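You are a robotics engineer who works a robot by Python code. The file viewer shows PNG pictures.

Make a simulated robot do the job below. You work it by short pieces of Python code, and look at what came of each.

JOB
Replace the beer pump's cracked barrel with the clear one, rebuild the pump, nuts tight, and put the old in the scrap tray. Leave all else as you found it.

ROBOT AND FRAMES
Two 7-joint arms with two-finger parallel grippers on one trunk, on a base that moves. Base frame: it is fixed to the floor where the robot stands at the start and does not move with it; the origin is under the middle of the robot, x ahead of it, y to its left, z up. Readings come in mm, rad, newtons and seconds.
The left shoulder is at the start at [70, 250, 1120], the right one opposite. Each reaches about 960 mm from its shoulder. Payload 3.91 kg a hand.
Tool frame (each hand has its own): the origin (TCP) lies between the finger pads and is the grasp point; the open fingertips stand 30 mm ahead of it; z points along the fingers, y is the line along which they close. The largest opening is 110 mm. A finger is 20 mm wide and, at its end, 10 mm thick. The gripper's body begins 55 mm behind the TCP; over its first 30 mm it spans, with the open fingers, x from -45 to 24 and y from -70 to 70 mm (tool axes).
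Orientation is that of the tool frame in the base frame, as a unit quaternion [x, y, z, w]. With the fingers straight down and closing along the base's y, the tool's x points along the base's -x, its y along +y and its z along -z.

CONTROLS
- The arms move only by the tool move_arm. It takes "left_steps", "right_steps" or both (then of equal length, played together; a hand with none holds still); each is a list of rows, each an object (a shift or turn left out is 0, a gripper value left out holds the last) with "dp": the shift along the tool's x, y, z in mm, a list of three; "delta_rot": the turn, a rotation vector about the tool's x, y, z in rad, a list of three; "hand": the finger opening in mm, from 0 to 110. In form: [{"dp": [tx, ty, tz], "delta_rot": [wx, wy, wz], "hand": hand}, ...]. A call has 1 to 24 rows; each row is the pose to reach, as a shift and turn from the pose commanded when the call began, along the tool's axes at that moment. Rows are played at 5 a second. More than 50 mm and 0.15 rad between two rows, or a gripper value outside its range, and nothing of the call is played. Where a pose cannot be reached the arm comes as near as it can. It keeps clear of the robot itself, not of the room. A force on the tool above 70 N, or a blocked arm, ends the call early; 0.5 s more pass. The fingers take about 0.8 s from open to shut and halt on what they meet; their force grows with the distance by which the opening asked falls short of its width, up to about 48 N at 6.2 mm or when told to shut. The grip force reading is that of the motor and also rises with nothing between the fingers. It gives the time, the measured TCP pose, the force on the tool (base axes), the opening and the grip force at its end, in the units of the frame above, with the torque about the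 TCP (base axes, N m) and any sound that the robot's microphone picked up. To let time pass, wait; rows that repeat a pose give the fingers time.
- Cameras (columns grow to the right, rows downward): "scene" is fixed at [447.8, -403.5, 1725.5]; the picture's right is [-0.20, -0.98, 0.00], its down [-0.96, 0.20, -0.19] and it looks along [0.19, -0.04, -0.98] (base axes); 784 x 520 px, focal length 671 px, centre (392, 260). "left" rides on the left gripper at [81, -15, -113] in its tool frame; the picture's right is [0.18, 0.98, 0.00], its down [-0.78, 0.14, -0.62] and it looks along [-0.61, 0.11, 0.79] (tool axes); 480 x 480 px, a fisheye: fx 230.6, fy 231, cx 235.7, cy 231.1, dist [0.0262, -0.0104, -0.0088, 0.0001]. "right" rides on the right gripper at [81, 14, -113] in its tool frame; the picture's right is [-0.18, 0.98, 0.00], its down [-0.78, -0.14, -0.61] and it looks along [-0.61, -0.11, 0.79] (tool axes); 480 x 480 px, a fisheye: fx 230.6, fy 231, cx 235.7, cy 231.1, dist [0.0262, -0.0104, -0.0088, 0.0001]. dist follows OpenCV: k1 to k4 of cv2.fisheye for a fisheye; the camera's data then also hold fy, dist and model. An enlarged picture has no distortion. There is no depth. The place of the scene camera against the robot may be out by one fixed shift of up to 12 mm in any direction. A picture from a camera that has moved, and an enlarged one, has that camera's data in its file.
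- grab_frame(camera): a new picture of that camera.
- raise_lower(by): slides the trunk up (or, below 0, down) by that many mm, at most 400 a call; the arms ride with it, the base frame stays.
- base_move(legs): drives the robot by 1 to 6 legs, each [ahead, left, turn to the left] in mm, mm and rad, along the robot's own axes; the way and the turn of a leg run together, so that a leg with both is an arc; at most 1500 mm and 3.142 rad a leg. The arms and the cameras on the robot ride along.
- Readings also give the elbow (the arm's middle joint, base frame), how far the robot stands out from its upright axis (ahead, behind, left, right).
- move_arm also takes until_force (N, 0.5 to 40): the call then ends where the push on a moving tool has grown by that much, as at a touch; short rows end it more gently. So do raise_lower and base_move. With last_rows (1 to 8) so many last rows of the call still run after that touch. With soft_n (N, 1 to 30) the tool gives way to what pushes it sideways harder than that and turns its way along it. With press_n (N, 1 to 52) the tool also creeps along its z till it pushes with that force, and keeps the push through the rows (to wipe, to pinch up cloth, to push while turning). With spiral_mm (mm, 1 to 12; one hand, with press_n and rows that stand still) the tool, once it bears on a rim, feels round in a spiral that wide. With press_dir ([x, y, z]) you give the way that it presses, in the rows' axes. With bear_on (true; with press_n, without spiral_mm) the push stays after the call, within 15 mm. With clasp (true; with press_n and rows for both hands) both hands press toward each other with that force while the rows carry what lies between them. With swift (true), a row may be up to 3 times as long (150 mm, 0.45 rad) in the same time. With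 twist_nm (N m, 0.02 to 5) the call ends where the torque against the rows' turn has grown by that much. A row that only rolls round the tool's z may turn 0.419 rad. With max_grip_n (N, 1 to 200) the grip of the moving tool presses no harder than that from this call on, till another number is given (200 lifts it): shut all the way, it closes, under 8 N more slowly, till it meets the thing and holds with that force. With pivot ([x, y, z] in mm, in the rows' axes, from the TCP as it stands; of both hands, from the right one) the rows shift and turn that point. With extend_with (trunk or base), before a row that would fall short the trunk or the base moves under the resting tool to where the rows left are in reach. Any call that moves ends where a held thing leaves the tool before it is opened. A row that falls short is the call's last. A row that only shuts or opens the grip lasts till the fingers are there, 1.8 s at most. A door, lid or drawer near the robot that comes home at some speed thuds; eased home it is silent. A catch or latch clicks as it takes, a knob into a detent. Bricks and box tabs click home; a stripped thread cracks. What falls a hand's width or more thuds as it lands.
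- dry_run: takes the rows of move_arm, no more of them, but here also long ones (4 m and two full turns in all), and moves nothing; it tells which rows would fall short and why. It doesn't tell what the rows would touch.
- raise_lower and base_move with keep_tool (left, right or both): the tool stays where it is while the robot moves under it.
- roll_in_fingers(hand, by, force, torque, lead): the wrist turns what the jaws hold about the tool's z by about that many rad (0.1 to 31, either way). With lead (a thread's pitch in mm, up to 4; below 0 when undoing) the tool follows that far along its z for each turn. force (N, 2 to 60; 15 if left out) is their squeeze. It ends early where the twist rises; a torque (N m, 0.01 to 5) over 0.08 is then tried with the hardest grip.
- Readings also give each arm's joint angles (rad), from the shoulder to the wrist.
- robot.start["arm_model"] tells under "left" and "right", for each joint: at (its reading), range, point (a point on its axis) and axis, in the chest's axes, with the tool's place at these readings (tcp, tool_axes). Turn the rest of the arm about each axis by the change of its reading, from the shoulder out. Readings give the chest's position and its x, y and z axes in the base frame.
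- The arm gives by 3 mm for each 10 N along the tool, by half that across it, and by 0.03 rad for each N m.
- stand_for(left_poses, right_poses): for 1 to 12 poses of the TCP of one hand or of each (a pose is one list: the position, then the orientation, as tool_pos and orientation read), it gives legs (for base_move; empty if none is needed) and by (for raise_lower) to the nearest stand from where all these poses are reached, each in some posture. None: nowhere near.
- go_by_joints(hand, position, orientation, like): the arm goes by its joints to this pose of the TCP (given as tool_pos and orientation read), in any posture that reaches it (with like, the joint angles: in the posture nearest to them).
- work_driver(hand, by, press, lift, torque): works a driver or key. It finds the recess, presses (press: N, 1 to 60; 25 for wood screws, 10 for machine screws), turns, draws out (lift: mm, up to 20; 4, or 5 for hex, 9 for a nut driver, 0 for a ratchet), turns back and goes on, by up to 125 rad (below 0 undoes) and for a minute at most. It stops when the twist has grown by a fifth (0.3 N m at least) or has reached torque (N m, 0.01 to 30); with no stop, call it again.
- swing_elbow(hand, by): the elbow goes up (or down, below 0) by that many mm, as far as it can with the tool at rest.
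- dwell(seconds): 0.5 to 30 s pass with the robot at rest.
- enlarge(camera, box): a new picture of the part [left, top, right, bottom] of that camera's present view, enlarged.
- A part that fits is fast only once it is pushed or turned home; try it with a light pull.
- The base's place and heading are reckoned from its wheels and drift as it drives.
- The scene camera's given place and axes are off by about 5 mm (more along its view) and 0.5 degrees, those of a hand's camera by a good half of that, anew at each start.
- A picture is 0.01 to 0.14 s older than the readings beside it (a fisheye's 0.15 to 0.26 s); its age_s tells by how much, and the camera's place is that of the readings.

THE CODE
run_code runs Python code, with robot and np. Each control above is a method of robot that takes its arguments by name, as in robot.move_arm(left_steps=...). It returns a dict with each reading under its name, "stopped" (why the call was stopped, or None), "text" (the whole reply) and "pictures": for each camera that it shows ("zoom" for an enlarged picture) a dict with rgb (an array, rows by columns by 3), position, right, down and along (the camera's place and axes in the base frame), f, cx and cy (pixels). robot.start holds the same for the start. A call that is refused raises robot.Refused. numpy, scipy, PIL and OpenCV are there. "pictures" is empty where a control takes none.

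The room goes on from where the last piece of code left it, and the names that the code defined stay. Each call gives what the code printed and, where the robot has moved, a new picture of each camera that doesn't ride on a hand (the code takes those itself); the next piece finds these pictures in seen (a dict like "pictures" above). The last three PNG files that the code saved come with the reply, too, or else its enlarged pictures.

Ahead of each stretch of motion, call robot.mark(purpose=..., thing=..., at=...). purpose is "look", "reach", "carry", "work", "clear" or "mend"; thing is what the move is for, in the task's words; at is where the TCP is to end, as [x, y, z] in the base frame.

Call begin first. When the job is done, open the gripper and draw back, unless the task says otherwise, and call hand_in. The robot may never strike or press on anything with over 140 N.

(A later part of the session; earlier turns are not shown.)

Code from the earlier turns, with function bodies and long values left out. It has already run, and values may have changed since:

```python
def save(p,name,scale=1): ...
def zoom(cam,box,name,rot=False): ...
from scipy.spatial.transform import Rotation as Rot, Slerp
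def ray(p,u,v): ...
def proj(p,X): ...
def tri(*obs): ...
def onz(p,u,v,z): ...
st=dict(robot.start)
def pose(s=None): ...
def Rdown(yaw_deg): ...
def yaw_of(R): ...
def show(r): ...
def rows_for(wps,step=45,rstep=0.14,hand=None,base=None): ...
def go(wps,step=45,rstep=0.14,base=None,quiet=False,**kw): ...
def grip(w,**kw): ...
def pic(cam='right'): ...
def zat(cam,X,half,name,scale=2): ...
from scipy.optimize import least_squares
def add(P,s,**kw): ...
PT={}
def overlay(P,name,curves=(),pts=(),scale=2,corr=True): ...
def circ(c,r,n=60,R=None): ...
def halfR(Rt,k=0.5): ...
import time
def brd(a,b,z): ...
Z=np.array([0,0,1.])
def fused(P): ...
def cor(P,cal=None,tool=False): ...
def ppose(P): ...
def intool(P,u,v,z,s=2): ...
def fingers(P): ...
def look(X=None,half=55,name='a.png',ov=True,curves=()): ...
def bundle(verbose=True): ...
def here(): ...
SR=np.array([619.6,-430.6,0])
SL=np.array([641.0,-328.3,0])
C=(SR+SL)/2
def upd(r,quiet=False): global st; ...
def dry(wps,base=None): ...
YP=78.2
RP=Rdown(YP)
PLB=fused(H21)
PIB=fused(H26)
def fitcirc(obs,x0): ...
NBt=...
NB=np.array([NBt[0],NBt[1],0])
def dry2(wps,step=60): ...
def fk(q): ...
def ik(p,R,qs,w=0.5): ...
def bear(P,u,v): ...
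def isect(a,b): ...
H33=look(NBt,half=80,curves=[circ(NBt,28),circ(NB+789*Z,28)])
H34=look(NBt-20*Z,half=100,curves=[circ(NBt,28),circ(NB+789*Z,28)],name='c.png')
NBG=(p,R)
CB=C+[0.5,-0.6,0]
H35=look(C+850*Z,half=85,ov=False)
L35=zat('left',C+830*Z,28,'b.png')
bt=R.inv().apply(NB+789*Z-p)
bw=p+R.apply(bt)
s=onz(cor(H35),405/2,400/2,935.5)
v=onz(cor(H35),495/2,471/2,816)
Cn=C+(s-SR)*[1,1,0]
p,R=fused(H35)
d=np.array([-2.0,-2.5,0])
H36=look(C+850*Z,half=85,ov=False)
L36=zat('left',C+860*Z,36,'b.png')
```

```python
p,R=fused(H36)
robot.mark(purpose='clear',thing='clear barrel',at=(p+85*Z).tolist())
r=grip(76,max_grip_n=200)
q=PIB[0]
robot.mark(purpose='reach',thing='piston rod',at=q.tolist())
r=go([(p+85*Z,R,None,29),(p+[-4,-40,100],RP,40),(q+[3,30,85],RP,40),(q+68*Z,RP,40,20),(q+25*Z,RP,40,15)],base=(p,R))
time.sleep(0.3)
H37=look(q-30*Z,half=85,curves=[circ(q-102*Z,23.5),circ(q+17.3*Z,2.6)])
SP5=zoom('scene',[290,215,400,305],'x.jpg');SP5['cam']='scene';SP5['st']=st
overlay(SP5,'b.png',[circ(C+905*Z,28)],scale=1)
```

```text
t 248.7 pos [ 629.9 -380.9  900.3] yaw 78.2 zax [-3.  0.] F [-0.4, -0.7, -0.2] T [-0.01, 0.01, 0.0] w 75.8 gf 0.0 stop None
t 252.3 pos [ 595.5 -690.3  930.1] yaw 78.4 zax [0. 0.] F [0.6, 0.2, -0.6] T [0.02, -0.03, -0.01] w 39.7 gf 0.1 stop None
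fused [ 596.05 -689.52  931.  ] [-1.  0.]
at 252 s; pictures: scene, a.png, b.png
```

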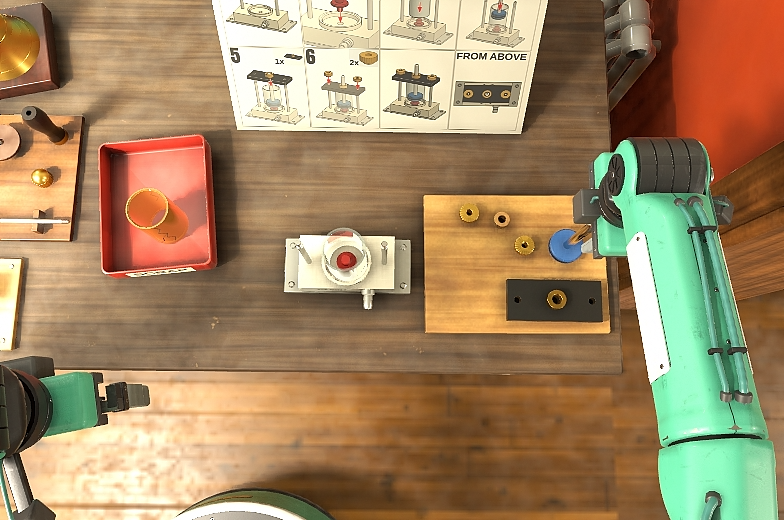

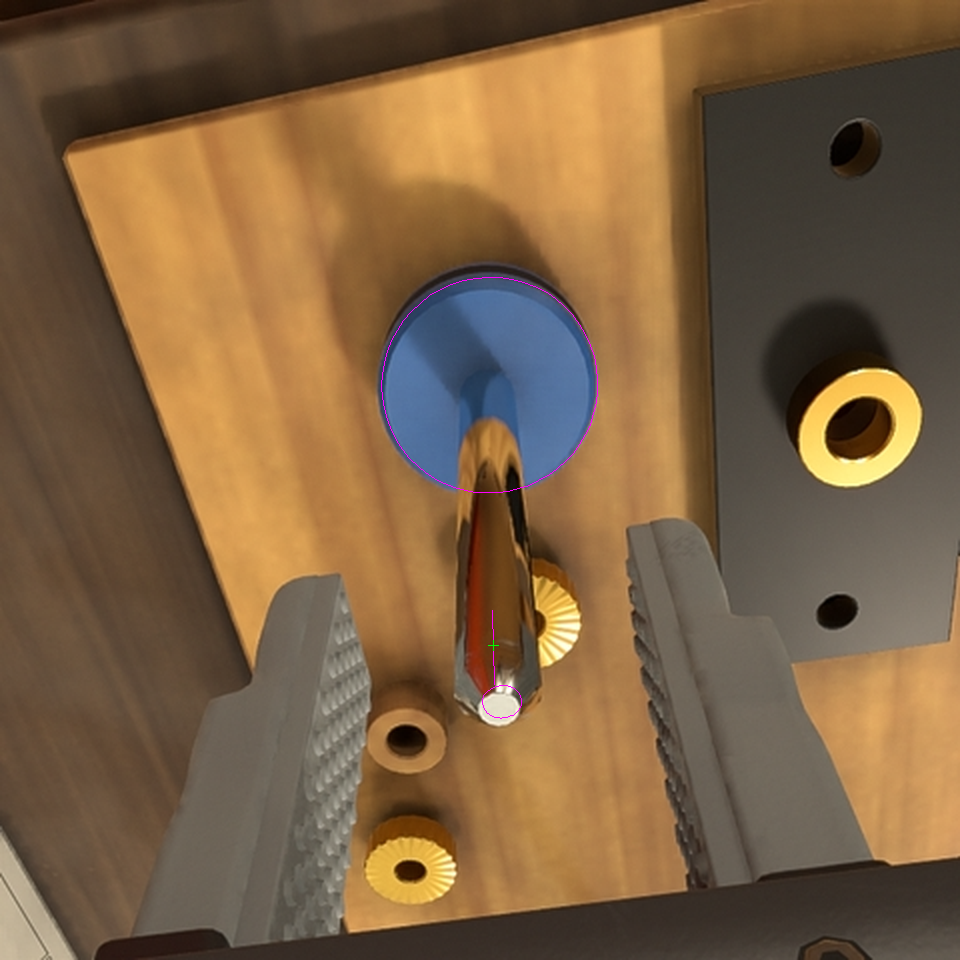

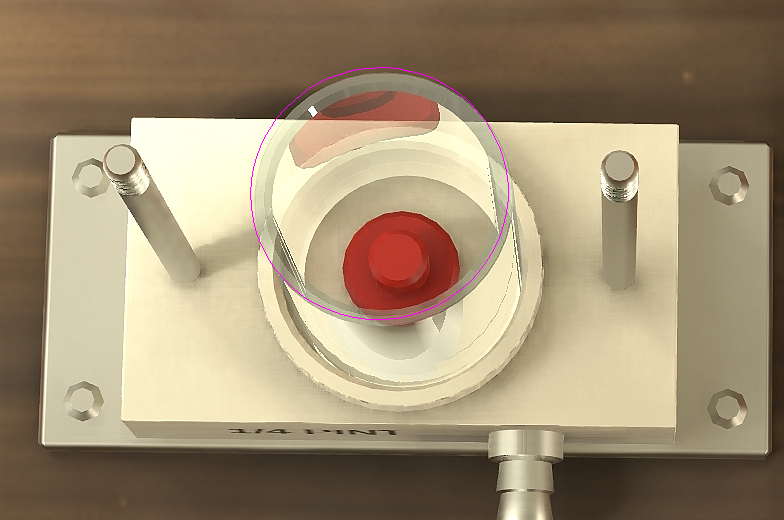

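```python
p,R=fused(H37);q=PIB[0]
r=go([(q+[0.3,0.5,-1],R,30,9)],base=(p,R))
r=grip(0)
time.sleep(0.3)
H38=look(q-50*Z,half=85,ov=False,name='c.png')
p,R=fused(H38);PIG2=(p,R)
BC=np.array([629.5,-380.3,0])
robot.mark(purpose='carry',thing='piston',at=(BC+948*Z).tolist())
r=go([(p+25*Z,R,None,13),(p+[3,30,110],R),(p+[15,150,172],R),(BC+[-3,-20,1080],R),(BC+1066*Z,R,None,20),(BC+(p[2]+116+9)*Z,R,None,13)],base=(p,R))
time.sleep(0.3)
H39=look(C+925*Z,half=50,ov=False);L39=zat('left',C+915*Z,30,'b.png')
```

```text
t 253.4 pos [ 595.4 -689.8  908.6] yaw 78.3 zax [ 6. -1.] F [0.5, 0.1, 0.4] T [0.0, -0.02, 0.01] w 29.8 gf 0.1 stop None
t 254.0 pos [ 595.8 -689.9  908.8] yaw 78.3 zax [4. 1.] F [-0.3, -0.8, 0.1] T [0.01, 0.06, 0.01] w 11.1 gf 48.1 stop None
fused [ 595.99 -689.09  908.06] [4. 1.]
t 258.0 pos [ 628.2 -380.1 1028.8] yaw 78.3 zax [ 6. -1.] F [0.5, 0.0, -1.7] T [-0.01, 0.02, -0.01] w 11.0 gf 47.7 stop None
fused [ 628.87 -379.11 1029.22] [7. 0.]
at 258 s; pictures: scene, c.png, a.png, b.png
```

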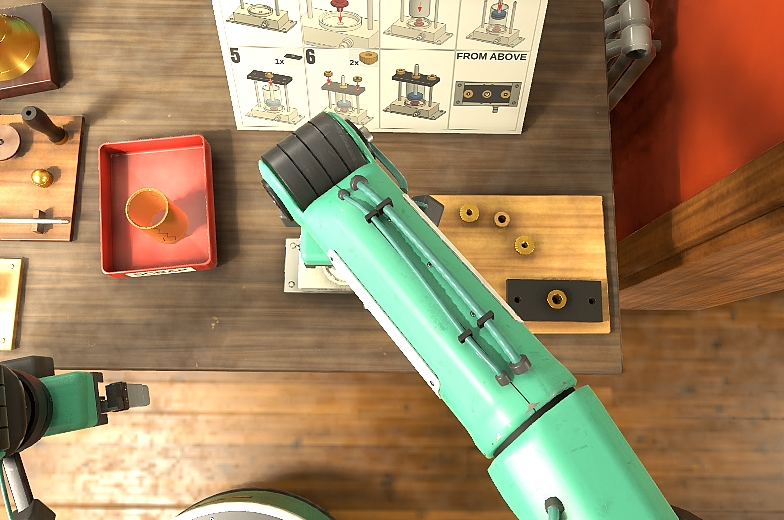

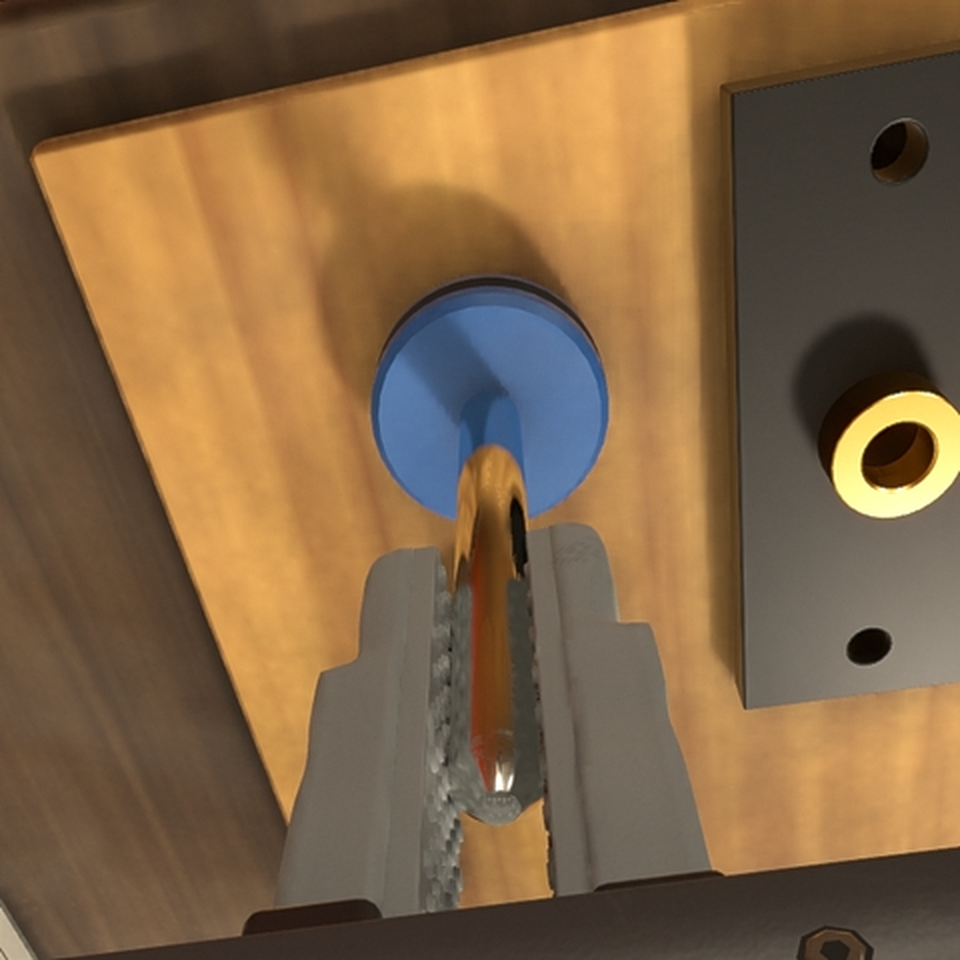

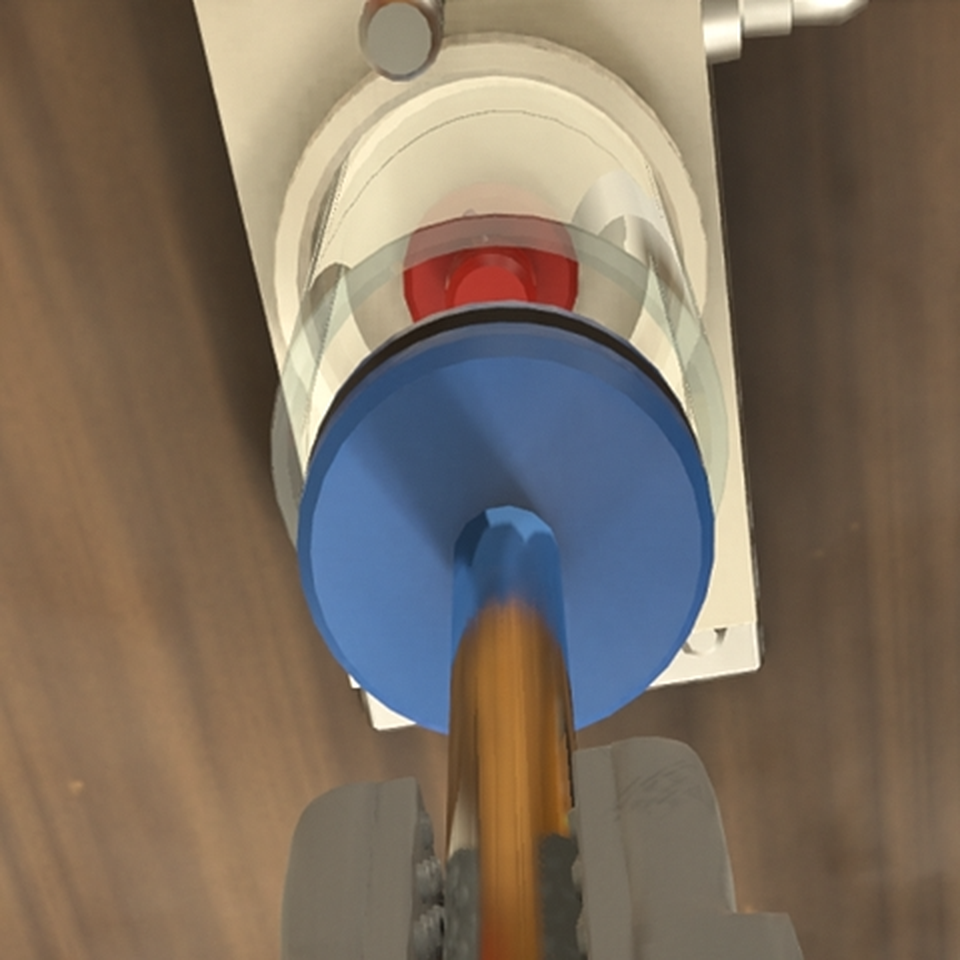

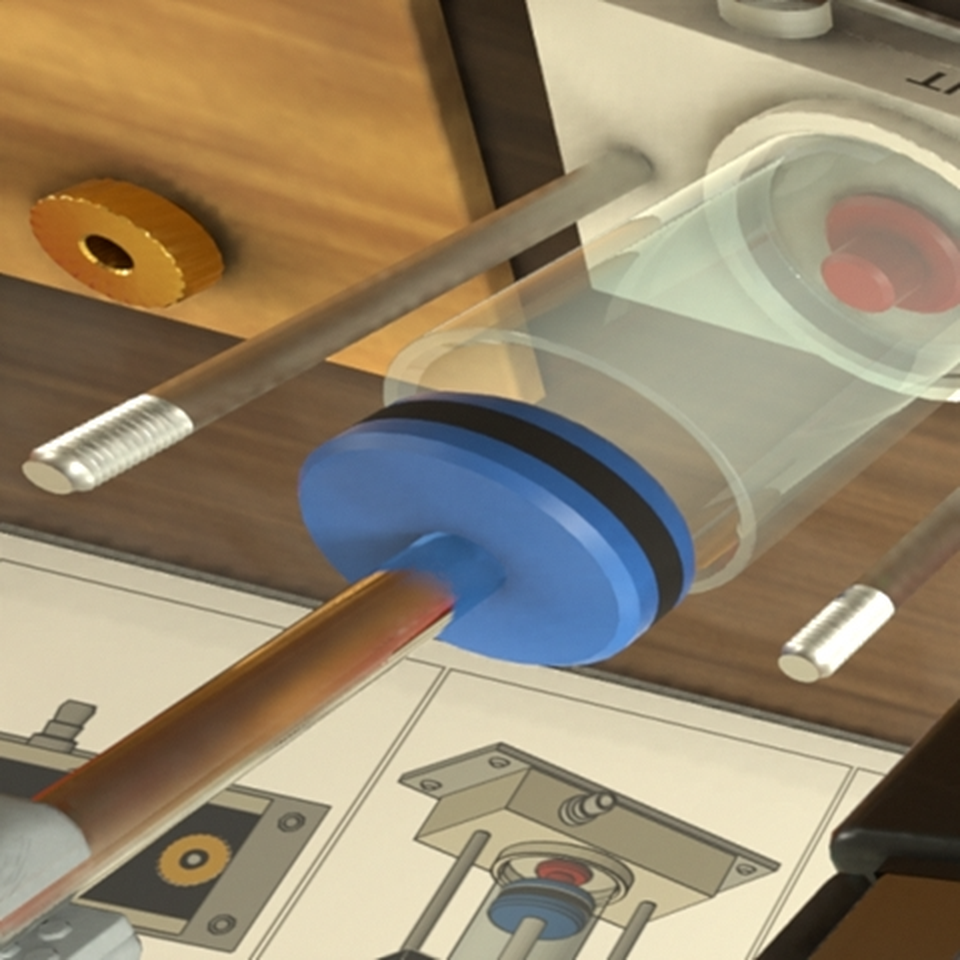

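```python
def fitc(obs,x0,r=None,z=None):
    def f(x):
        out=[]
        for P,s,pts in obs:
            for u,v in pts: out.append(np.linalg.norm(onz(cor(P),u/s,v/s,x[2])[:2]-x[:2])-x[3])
        if r: out.append((x[3]-r)*10)
        if z: out.append((x[2]-z)*10)
        return out
    s=least_squares(f,x0);return s.x,np.round(s.fun,1)
b1=fitc([(H39,2,[(490,214),(271,450),(727,455)])],[630,-380,905,28],z=905);print(b1)
b2=fitc([(L39,2,[(384,395),(480,326),(756,515),(700,591)])],[630,-380,905,28],z=905);print(b2)
zp=fused(H39)[0][2]-(PIG2[0][2]-789)+14;print(zp)
p1=fitc([(H39,2,[(299,545),(714,535),(400,720),(620,712),(505,337)])],[630,-380,925,23],z=zp);print(p1)
p2=fitc([(L39,2,[(658,597),(560,491),(410,432),(632,552)])],[630,-380,925,23],z=zp,r=p1[0][3]);print(p2)
print(onz(cor(H39),398/2,38/2,935.5))
overlay(H39,'a.png',[circ(b1[0][:3],b1[0][3]),circ(p1[0][:3],p1[0][3])]);overlay(L39,'b.png',[circ(b1[0][:3],b1[0][3]),circ(p1[0][:3],p1[0][3])])
```

```text
(array([ 628.88, -382.22,  905.  ,   27.72]), array([-0.,  0.,  0.,  0.]))
(array([ 629.61, -379.66,  905.  ,   27.94]), array([ 0.1, -0.1,  0.1, -0.1,  0. ]))
924.1513667328556
(array([ 629.85, -377.68,  924.15,   24.06]), array([-0.2, -0.1,  0.2, -0. ,  0.1,  0. ]))
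(array([ 635.64, -381.31,  924.15,   24.06]), array([ 0.5, -0.6,  0.5,  0. ,  0. ,  0. ]))
[ 619.66 -432.    935.5 ]
at 258 s; pictures: a.png, b.png
```

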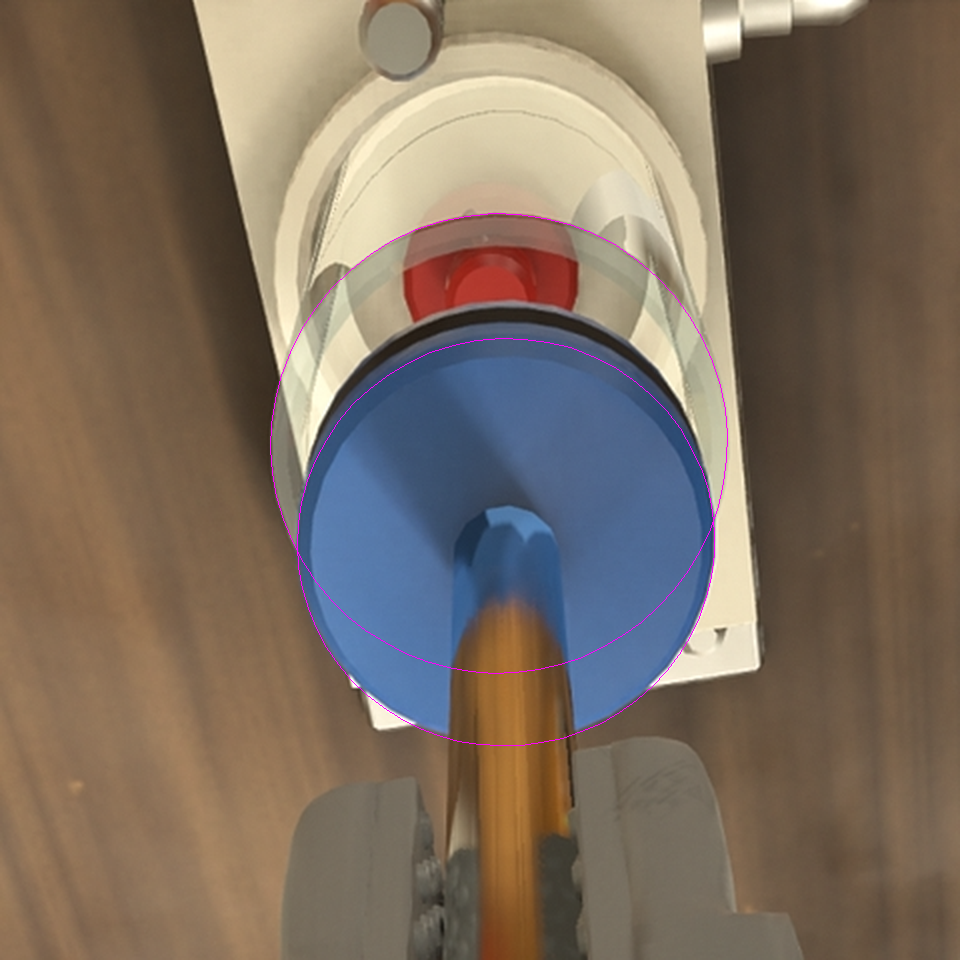

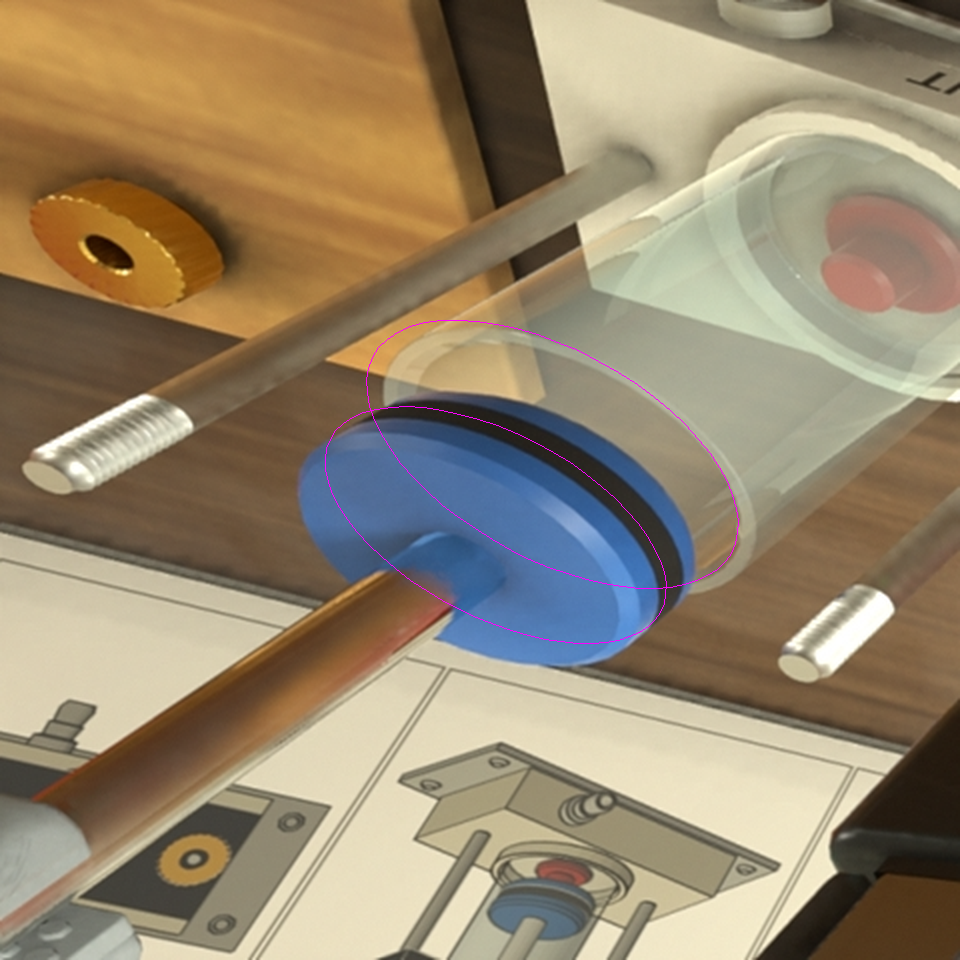

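```python
p,R=fused(H39);d=np.array([-0.5,-2.8,0])
r=go([(p+d-1*Z,R,None,1.6),(p+d-13*Z,R,None,1.5),(p+d-30*Z,R,None,3)],base=(p,R),until_force=6)
time.sleep(0.3)
H40=look(C+905*Z,half=60,ov=False);L40=zat('left',C+880*Z,36,'b.png')
```

```text
t 261.5 pos [ 628.  -382.2 1002.3] yaw 78.3 zax [ 6. -1.] F [0.0, -0.6, -1.3] T [0.01, 0.0, -0.01] w 11.0 gf 47.5 stop None
fused [ 627.91 -381.19 1001.92] [ 5. -0.]
at 262 s; pictures: scene, a.png, b.png
```

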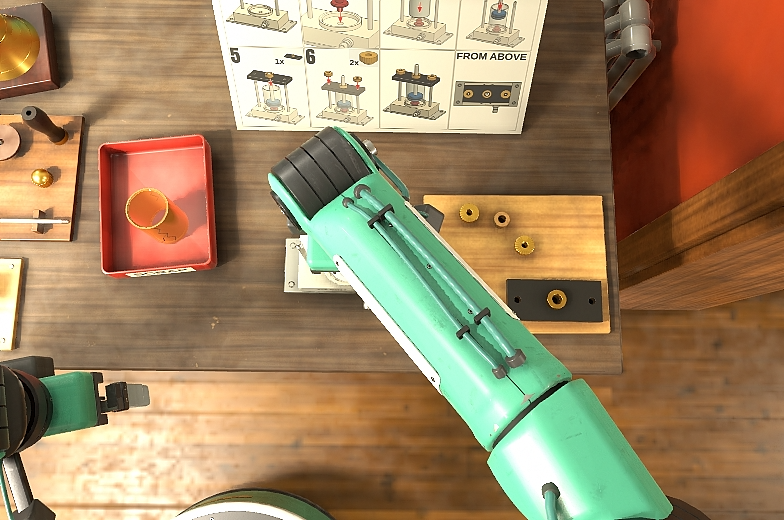

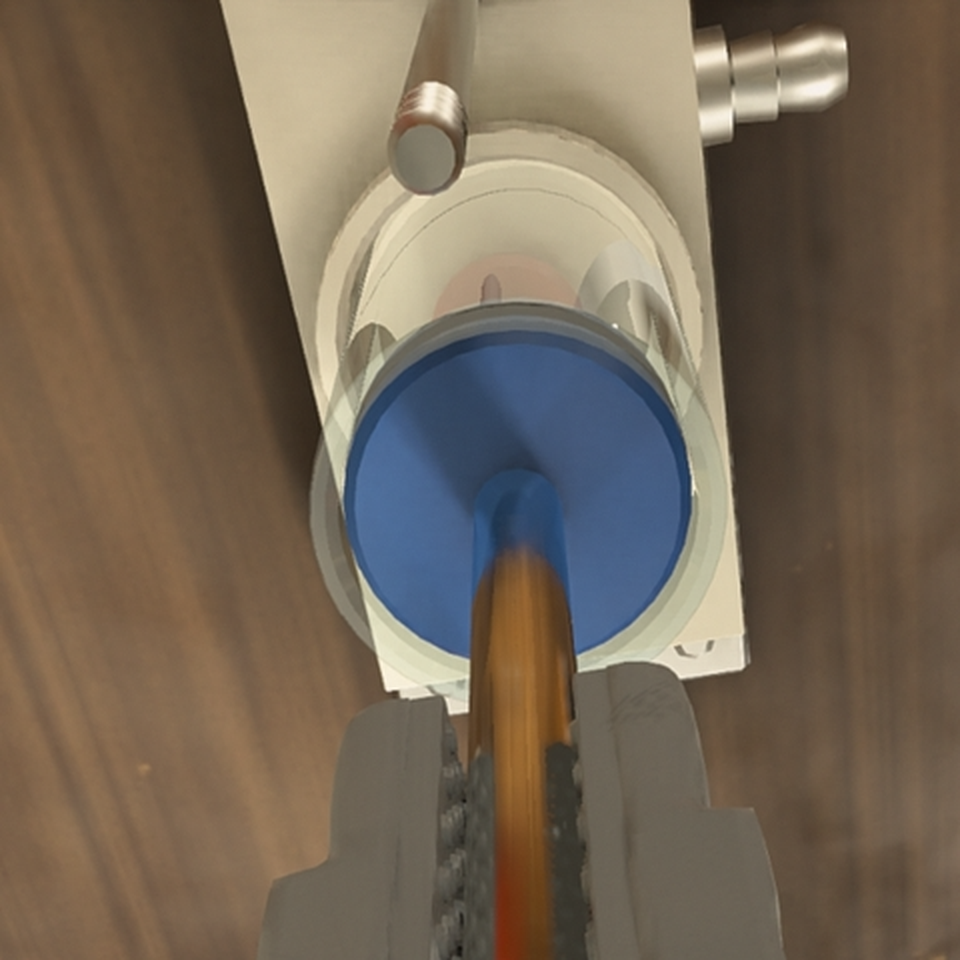

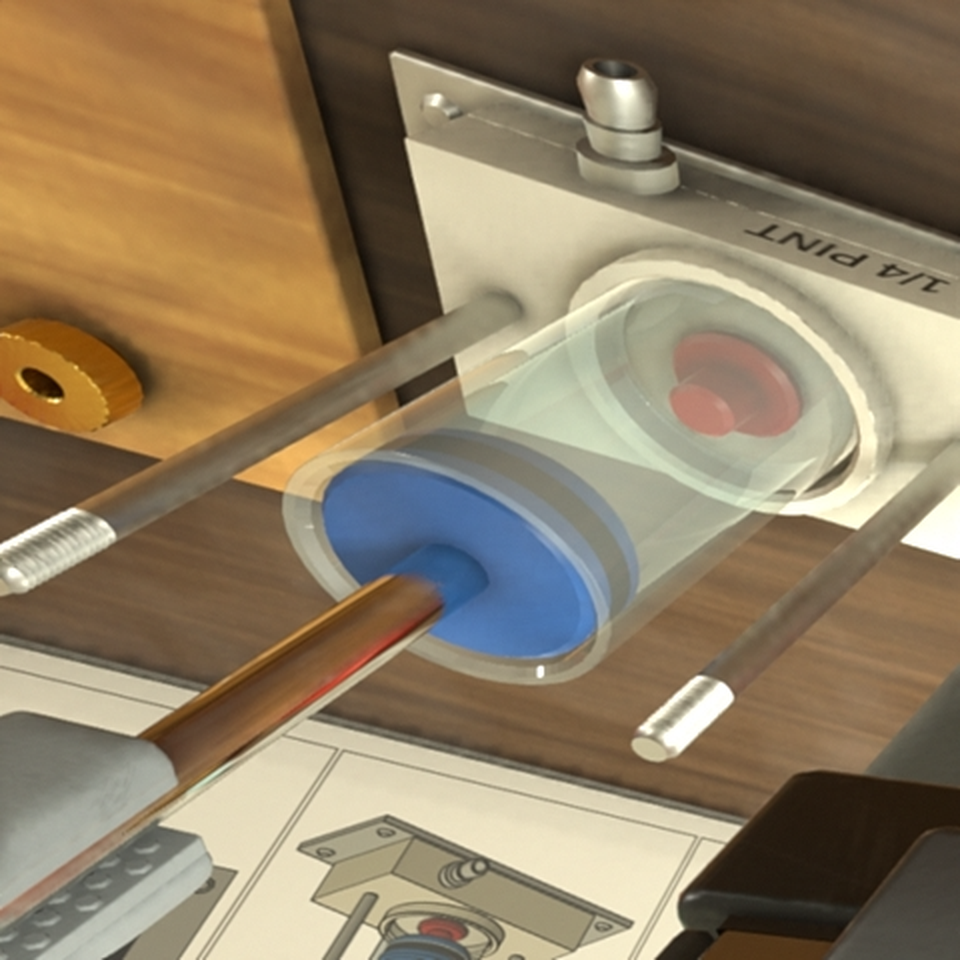

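```python
p,R=fused(H40);q=np.array([629.6,-380.3,0]);R2=halfR(RP,0.6)
r=go([(q+956*Z,R2,None,5),(q+940*Z,R2,None,1.4)],base=(p,R),until_force=4)
time.sleep(0.3)
H41=look(C+905*Z,half=80,ov=False);L41=zat('left',C+880*Z,36,'b.png')
```

```text
t 265.5 pos [ 630.2 -380.4  950.9] yaw 78.3 zax [ 4. -2.] F [-0.4, 0.3, 0.0] T [-0.01, 0.0, 0.0] w 11.0 gf 48.0 stop stopped in row 17 (right hand): the force on the tool changed by as much as was asked; the commanded pose now lies on the row's line, as far along as the tool got
fused [ 630.2  -379.97  950.51] [ 5. -2.]
at 265 s; pictures: scene, a.png, b.png
```

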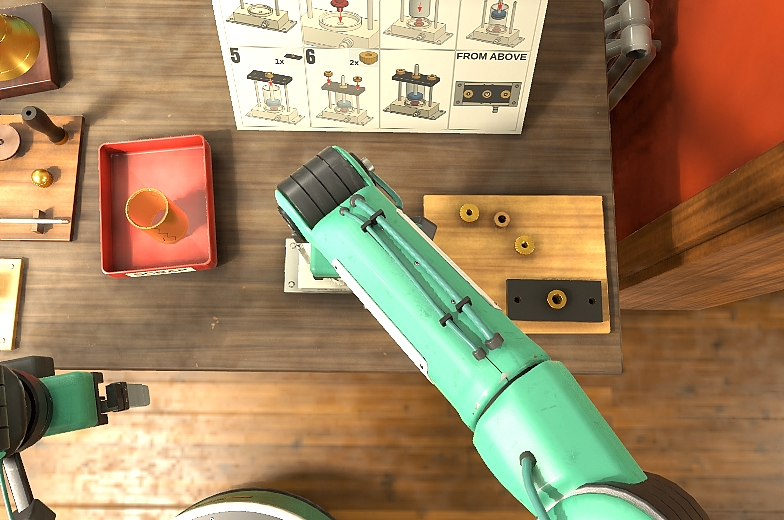

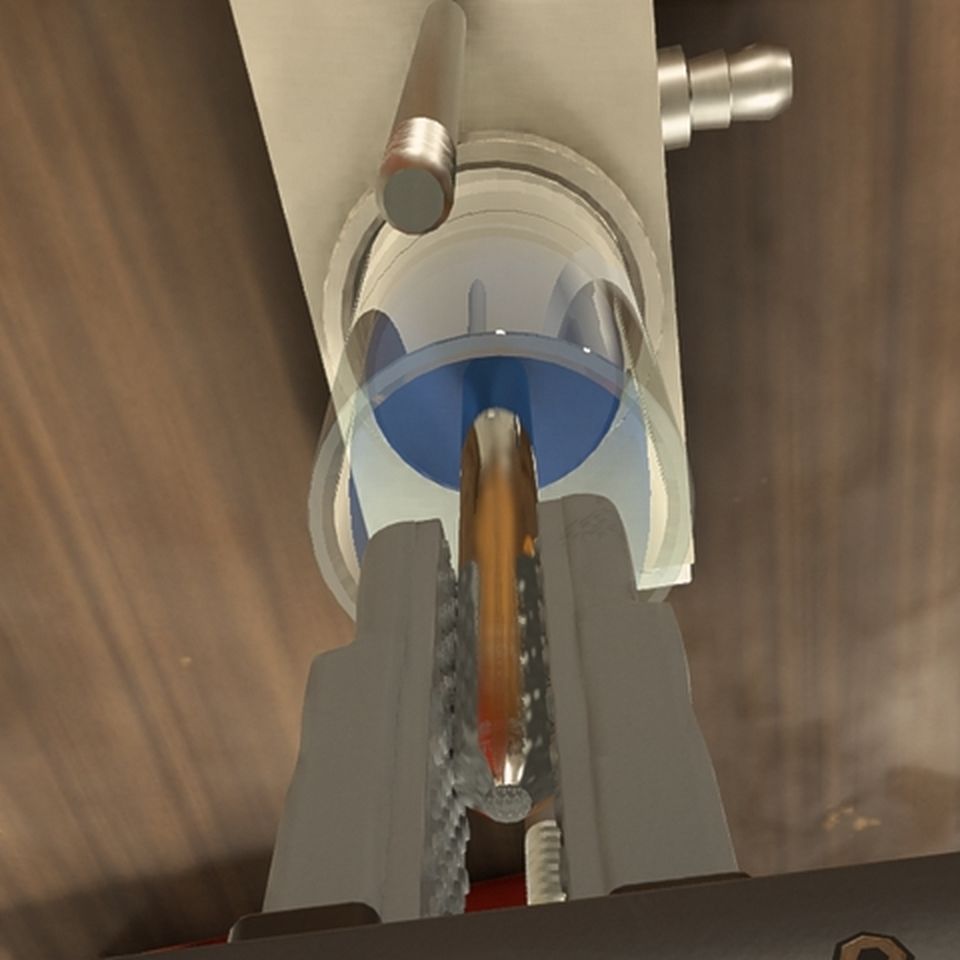

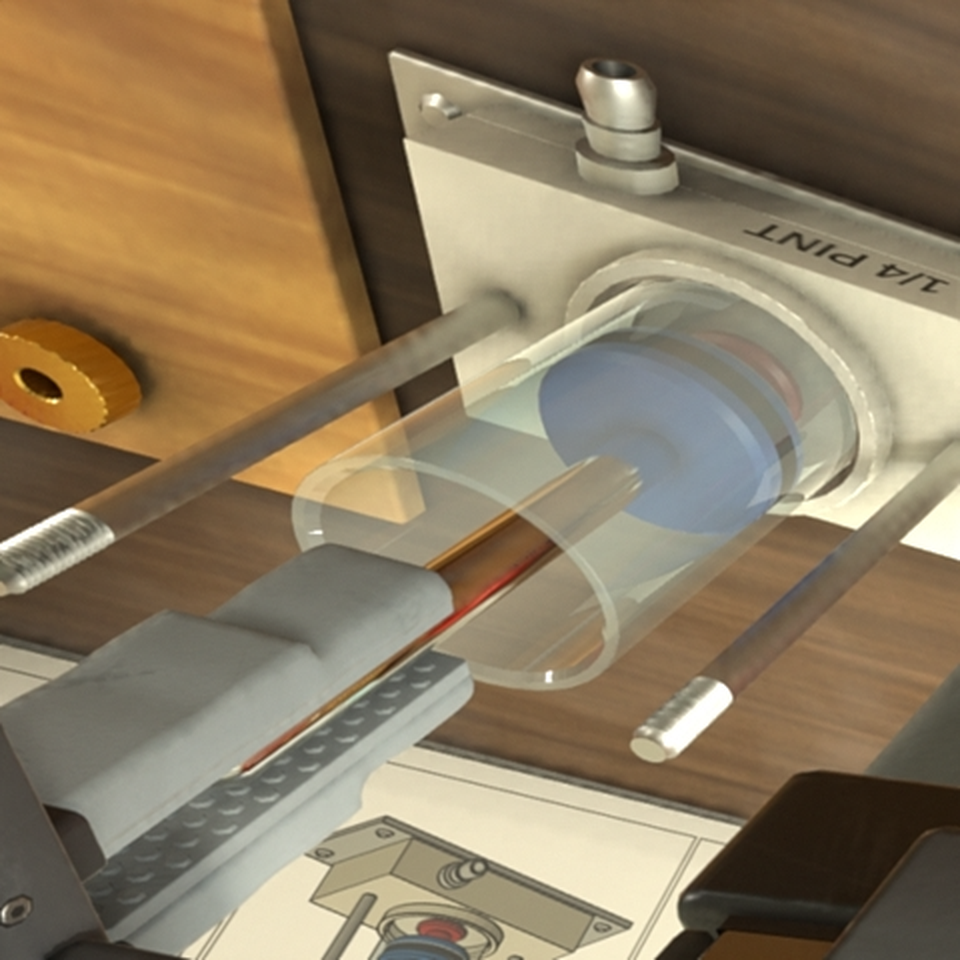

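```python
p,R=fused(H41)
robot.mark(purpose='clear',thing='piston',at=(p+70*Z).tolist())
r=grip(36)
q,Rq=PLB;Rq=Rdown(yaw_of(Rq))
robot.mark(purpose='reach',thing='top plate',at=q.tolist())
r=go([(p+72*Z,R,None,24),(p+[-15,-40,80],RP,76),(q+[20,60,130],Rq,76),(q+[2,5,70],Rq,76),(q+24*Z,Rq,76,16)],base=(p,R))
time.sleep(0.3)
H42=look(q-20*Z,half=115,ov=False)
SP6=zoom('scene',[290,215,400,305],'x.jpg');SP6['cam']='scene';SP6['st']=st
overlay(SP6,'b.png',[circ(C+905*Z,28)],[C+965.3*Z],scale=1)
```

```text
t 266.0 pos [ 629.7 -379.9  950.1] yaw 78.3 zax [4. 1.] F [0.1, -0.1, -0.3] T [-0.01, -0.01, 0.0] w 36.1 gf 0.0 stop None
t 269.3 pos [ 522.2 -655.   844.7] yaw 77.9 zax [-6. -2.] F [-0.9, -0.1, 0.5] T [-0.03, 0.02, 0.01] w 76.1 gf 0.0 stop None
fused [ 522.75 -653.99  844.6 ] [-5. -2.]
at 269 s; pictures: scene, a.png, b.png
```

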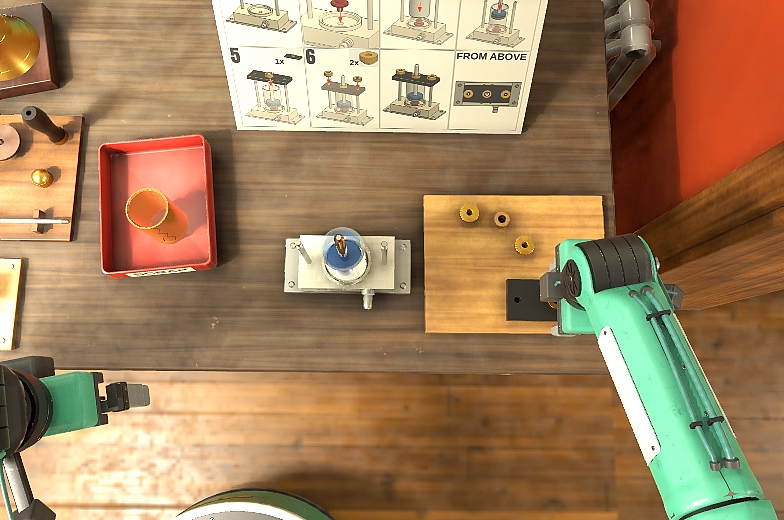

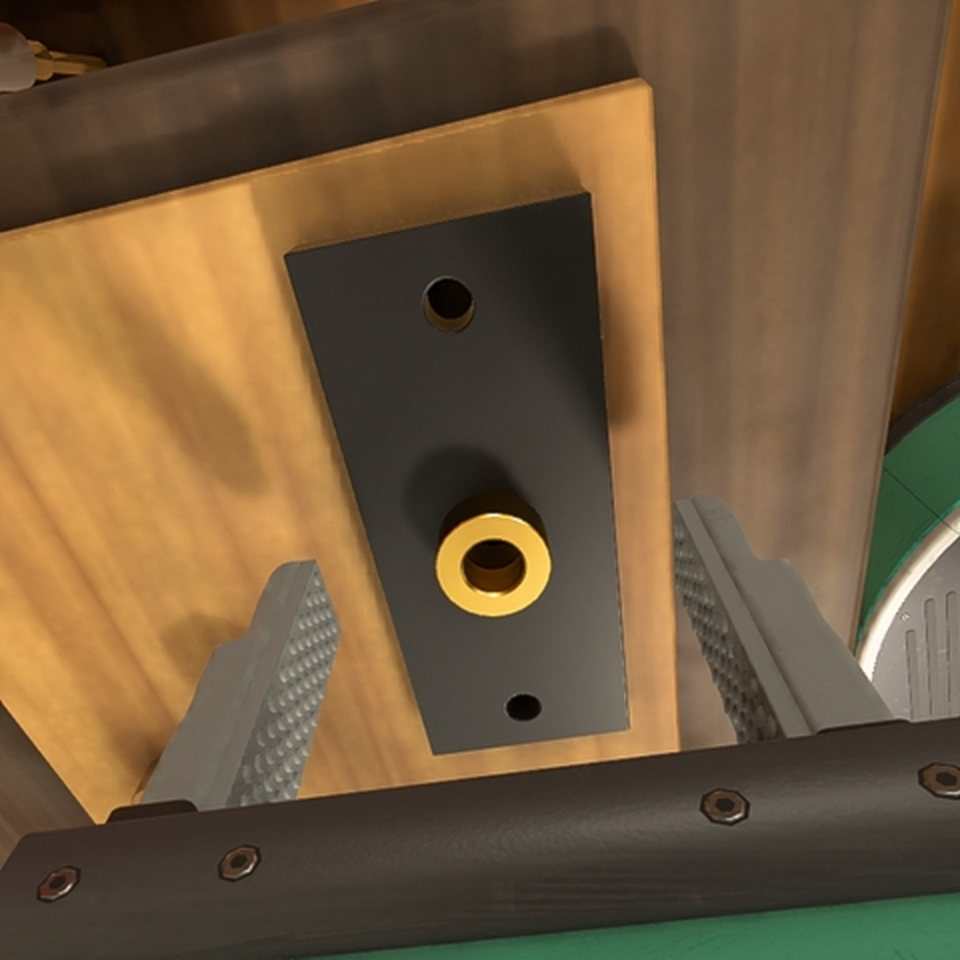

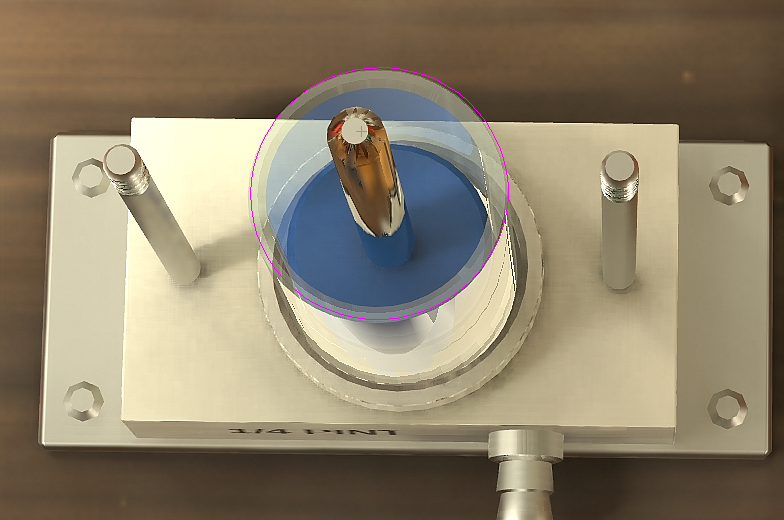

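```python
cn=[onz(cor(H42),u/2,v/2,801) for u,v in((285,256),(590,193),(630,728),(433,755))];pc=np.mean(cn,0)
ax=(cn[2]+cn[3]-cn[0]-cn[1])/2;yp=np.degrees(np.arctan2(ax[1],ax[0]));print(pc,np.linalg.norm(ax),np.linalg.norm(cn[0]-cn[1]),yp)
assert np.linalg.norm(pc[:2]-PLB[0][:2])<5
p,R=fused(H42)
Rt=R*Rot.from_rotvec(0.6*(R.inv()*Rdown(yp)).as_rotvec())
r=go([([pc[0],pc[1],820.5],Rt,None,7)],base=(p,R),until_force=5)
r=grip(0)
time.sleep(0.3)
H43=look(half=115,ov=False,name='c.png')
p,R=fused(H43);PLG2=(p,R)
robot.mark(purpose='carry',thing='top plate',at=(C+937*Z).tolist())
Rt=Rot.from_euler('z',YP-yaw_of(R),degrees=True)*R
CP=C+[0.2,0.2,0]
r=go([(p+25*Z,R,None,13),(p+[5,15,130],R),(p+[35,95,190],Rt),(CP+[-8,-22,1025],Rt),(CP+1020*Z,Rt,None,20),(CP+(p[2]+116+60+9)*Z,Rt,None,7)],base=(p,R))
time.sleep(0.3)
H44=look(half=115,ov=False);L44=zat('left',C+955*Z,40,'b.png')
```

```text
[ 523.17 -654.65  801.  ] 131.24502198440618 57.5045891563907 77.77700967581774
t 270.6 pos [ 523.6 -653.4  820.2] yaw 77.7 zax [-7. -1.] F [0.0, -0.4, 0.2] T [0.01, -0.01, 0.0] w 76.1 gf 0.1 stop None
t 271.6 pos [ 523.3 -653.1  820.5] yaw 77.7 zax [-4. -1.] F [0.1, -0.2, 2.4] T [0.05, 0.14, -0.01] w 57.7 gf 48.6 stop None
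fused [ 523.71 -652.46  820.26] [-4. -1.]
t 275.5 pos [ 628.9 -382.  1006.2] yaw 77.8 zax [0. 0.] F [0.2, 0.6, -1.6] T [0.03, -0.01, -0.01] w 57.7 gf 47.6 stop None
fused [ 628.82 -381.02 1006.35] [-1.  0.]
at 275 s; pictures: scene, c.png, a.png, b.png
```

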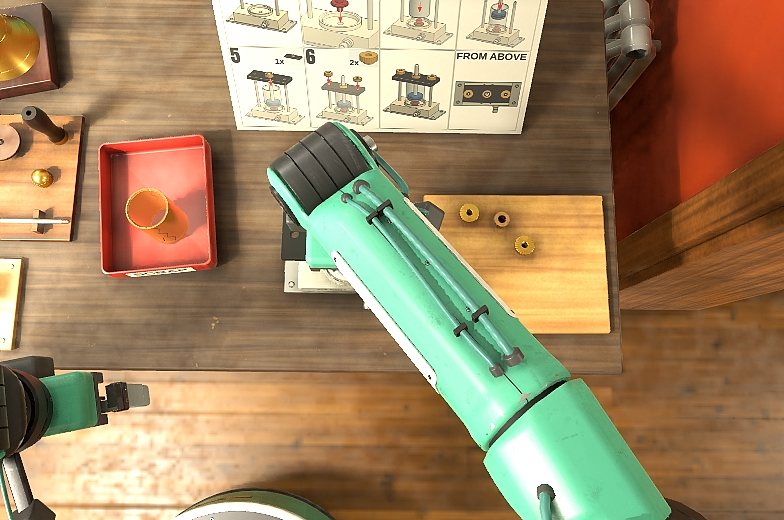

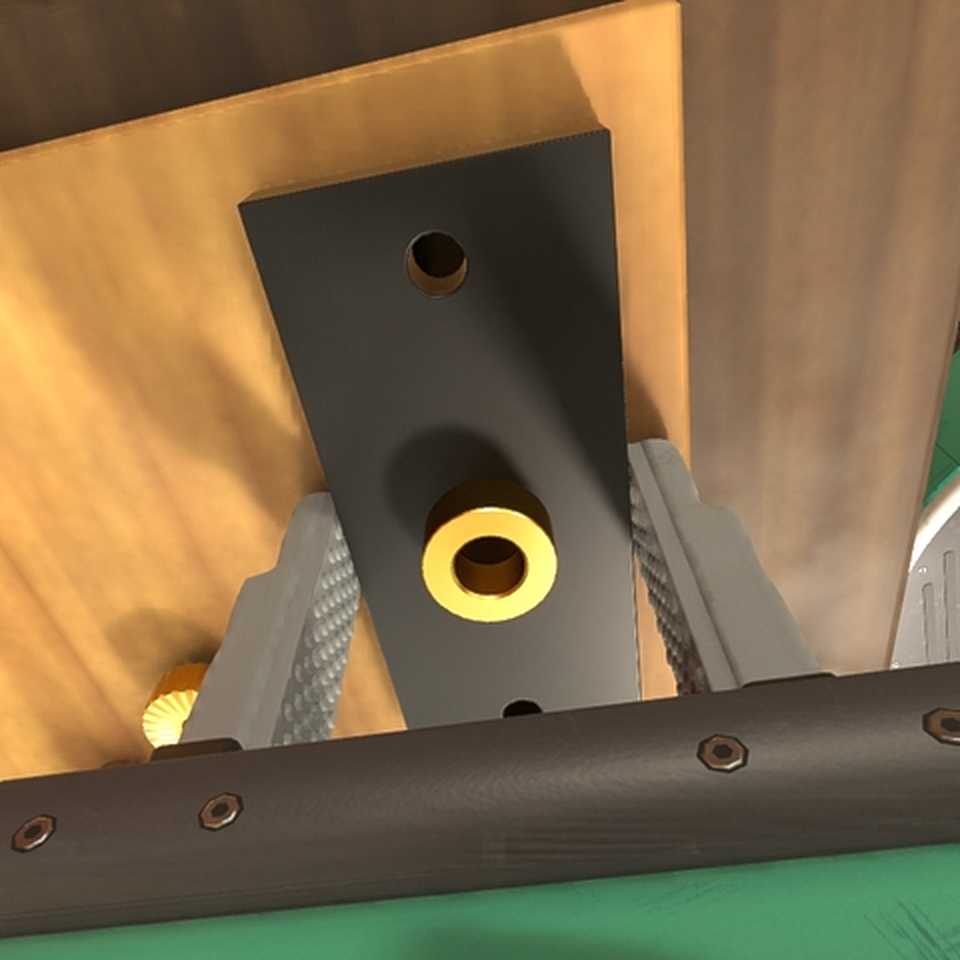

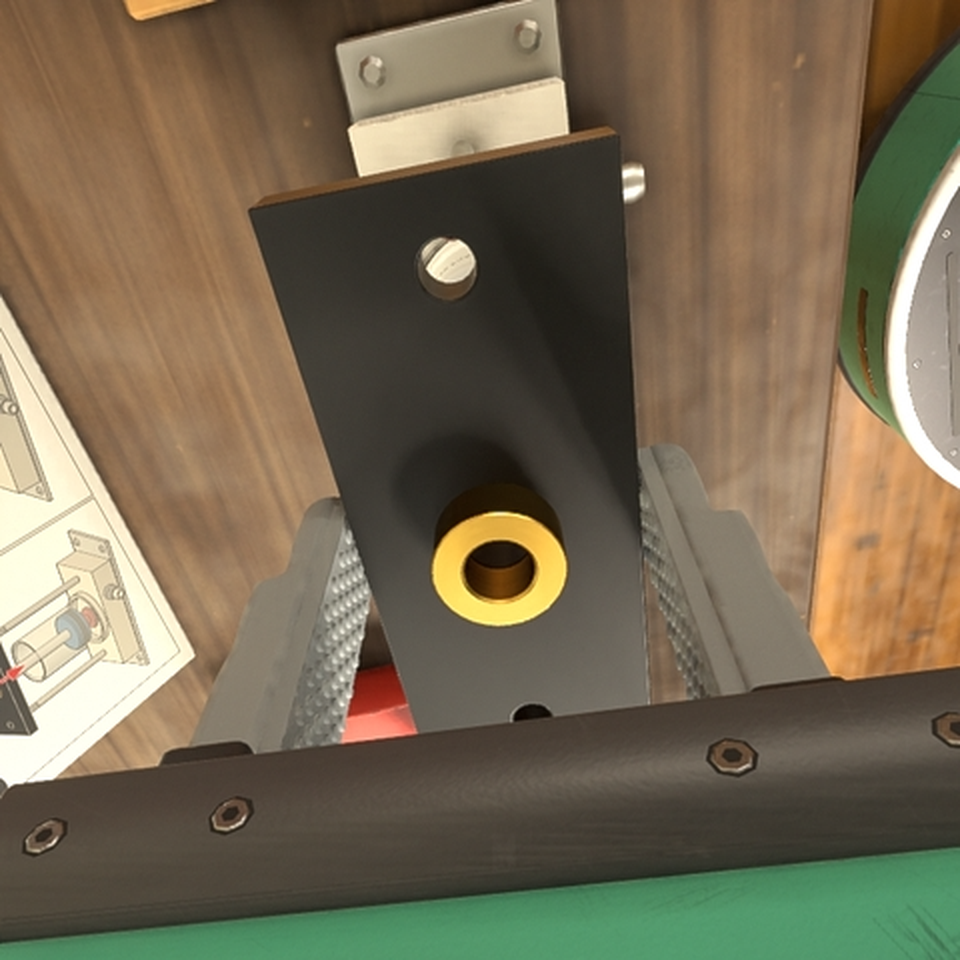

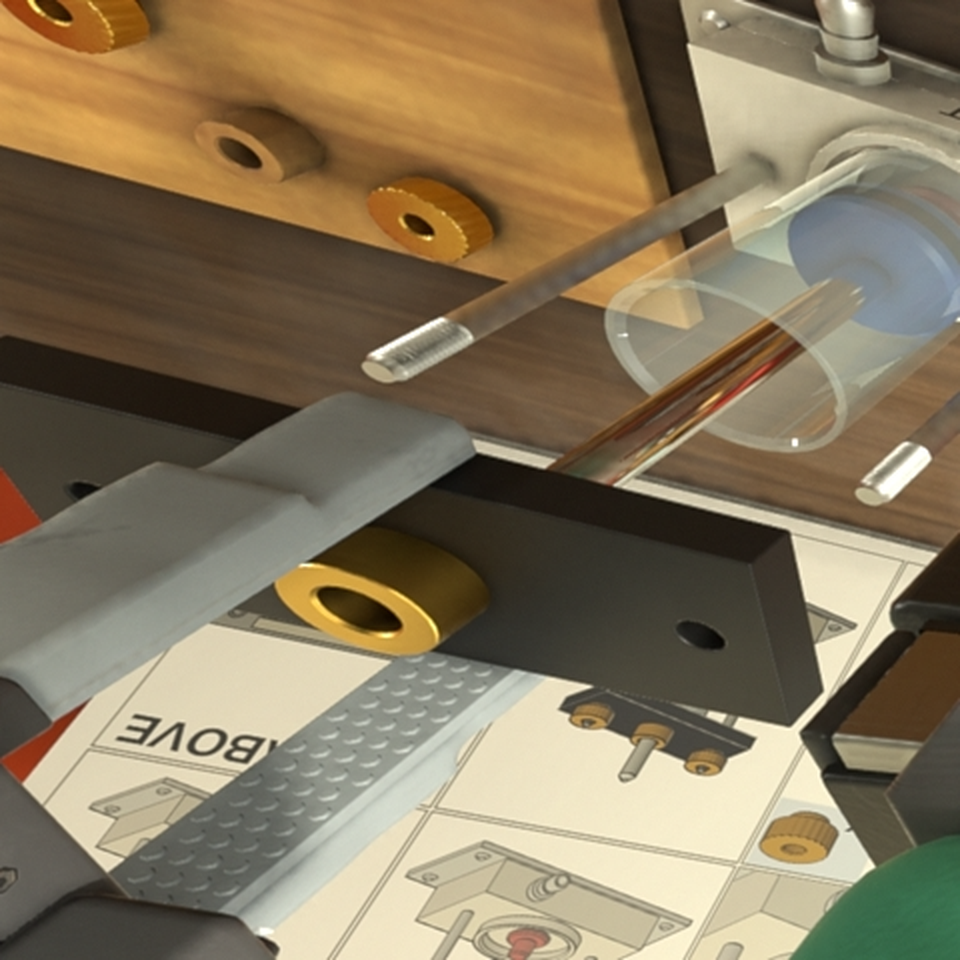

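```python
zt=fused(H44)[0][2]-19.3
Q=cor(H44)
for n,(u,v) in dict(scBR=(372,71),scFR=(527,35),bBR=(336,44)).items(): print(n,onz(Q,u/2,v/2,PT[n][2])-PT[n])
for z in (zt-1,zt,zt+1):
    a,b,h,h2=[onz(Q,u/2,v/2,z) for u,v in((249,210),(618,135),(446,268),(533,717))];print(z,np.linalg.norm(a-b),h-SR,h2-SL,onz(Q,250,285.5,z+10)-C)
Q=cor(L44)
print('left',onz(Q,350,317,zt)-onz(Q,871/2,495/2,935.5),onz(Q,177,304,zt+10)-(onz(Q,871/2,495/2,935.5)+onz(Q,380/2,371/2,935.5))/2)
print(tri((cor(H44),250,285.5),(cor(L44),177,304)))
SP7=zoom('scene',[265,205,345,265],'x.jpg');SP7['cam']='scene';SP7['st']=st
overlay(SP7,'a.png',[circ(SL+zt*Z,4.8),np.array([[*PT[k][:2],zt] for k in('pBL','pFL','pFR')])],scale=1)
```

```text
scBR [-0.77 -0.64  0.  ]
scFR [-0.34 -0.53  0.  ]
bBR [-1.09 -0.09  0.  ]
986.0484918241843 58.082468820304534 [ -1.87  -1.87 986.05] [ -1.22  -1.13 986.05] [ -1.15  -0.02 996.05]
987.0484918241843 57.65092200368285 [ -2.    -2.06 987.05] [ -1.52  -2.09 987.05] [ -1.38  -0.65 997.05]
988.0484918241843 57.21937518706117 [ -2.12  -2.26 988.05] [ -1.81  -3.05 988.05] [ -1.61  -1.29 998.05]
left [-0.77 -2.94 51.55] [ 0.93 -6.39 61.55]
(array([ 628.64, -381.35,  999.28]), [0.26, 0.26])
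at 275 s; pictures: a.png
```

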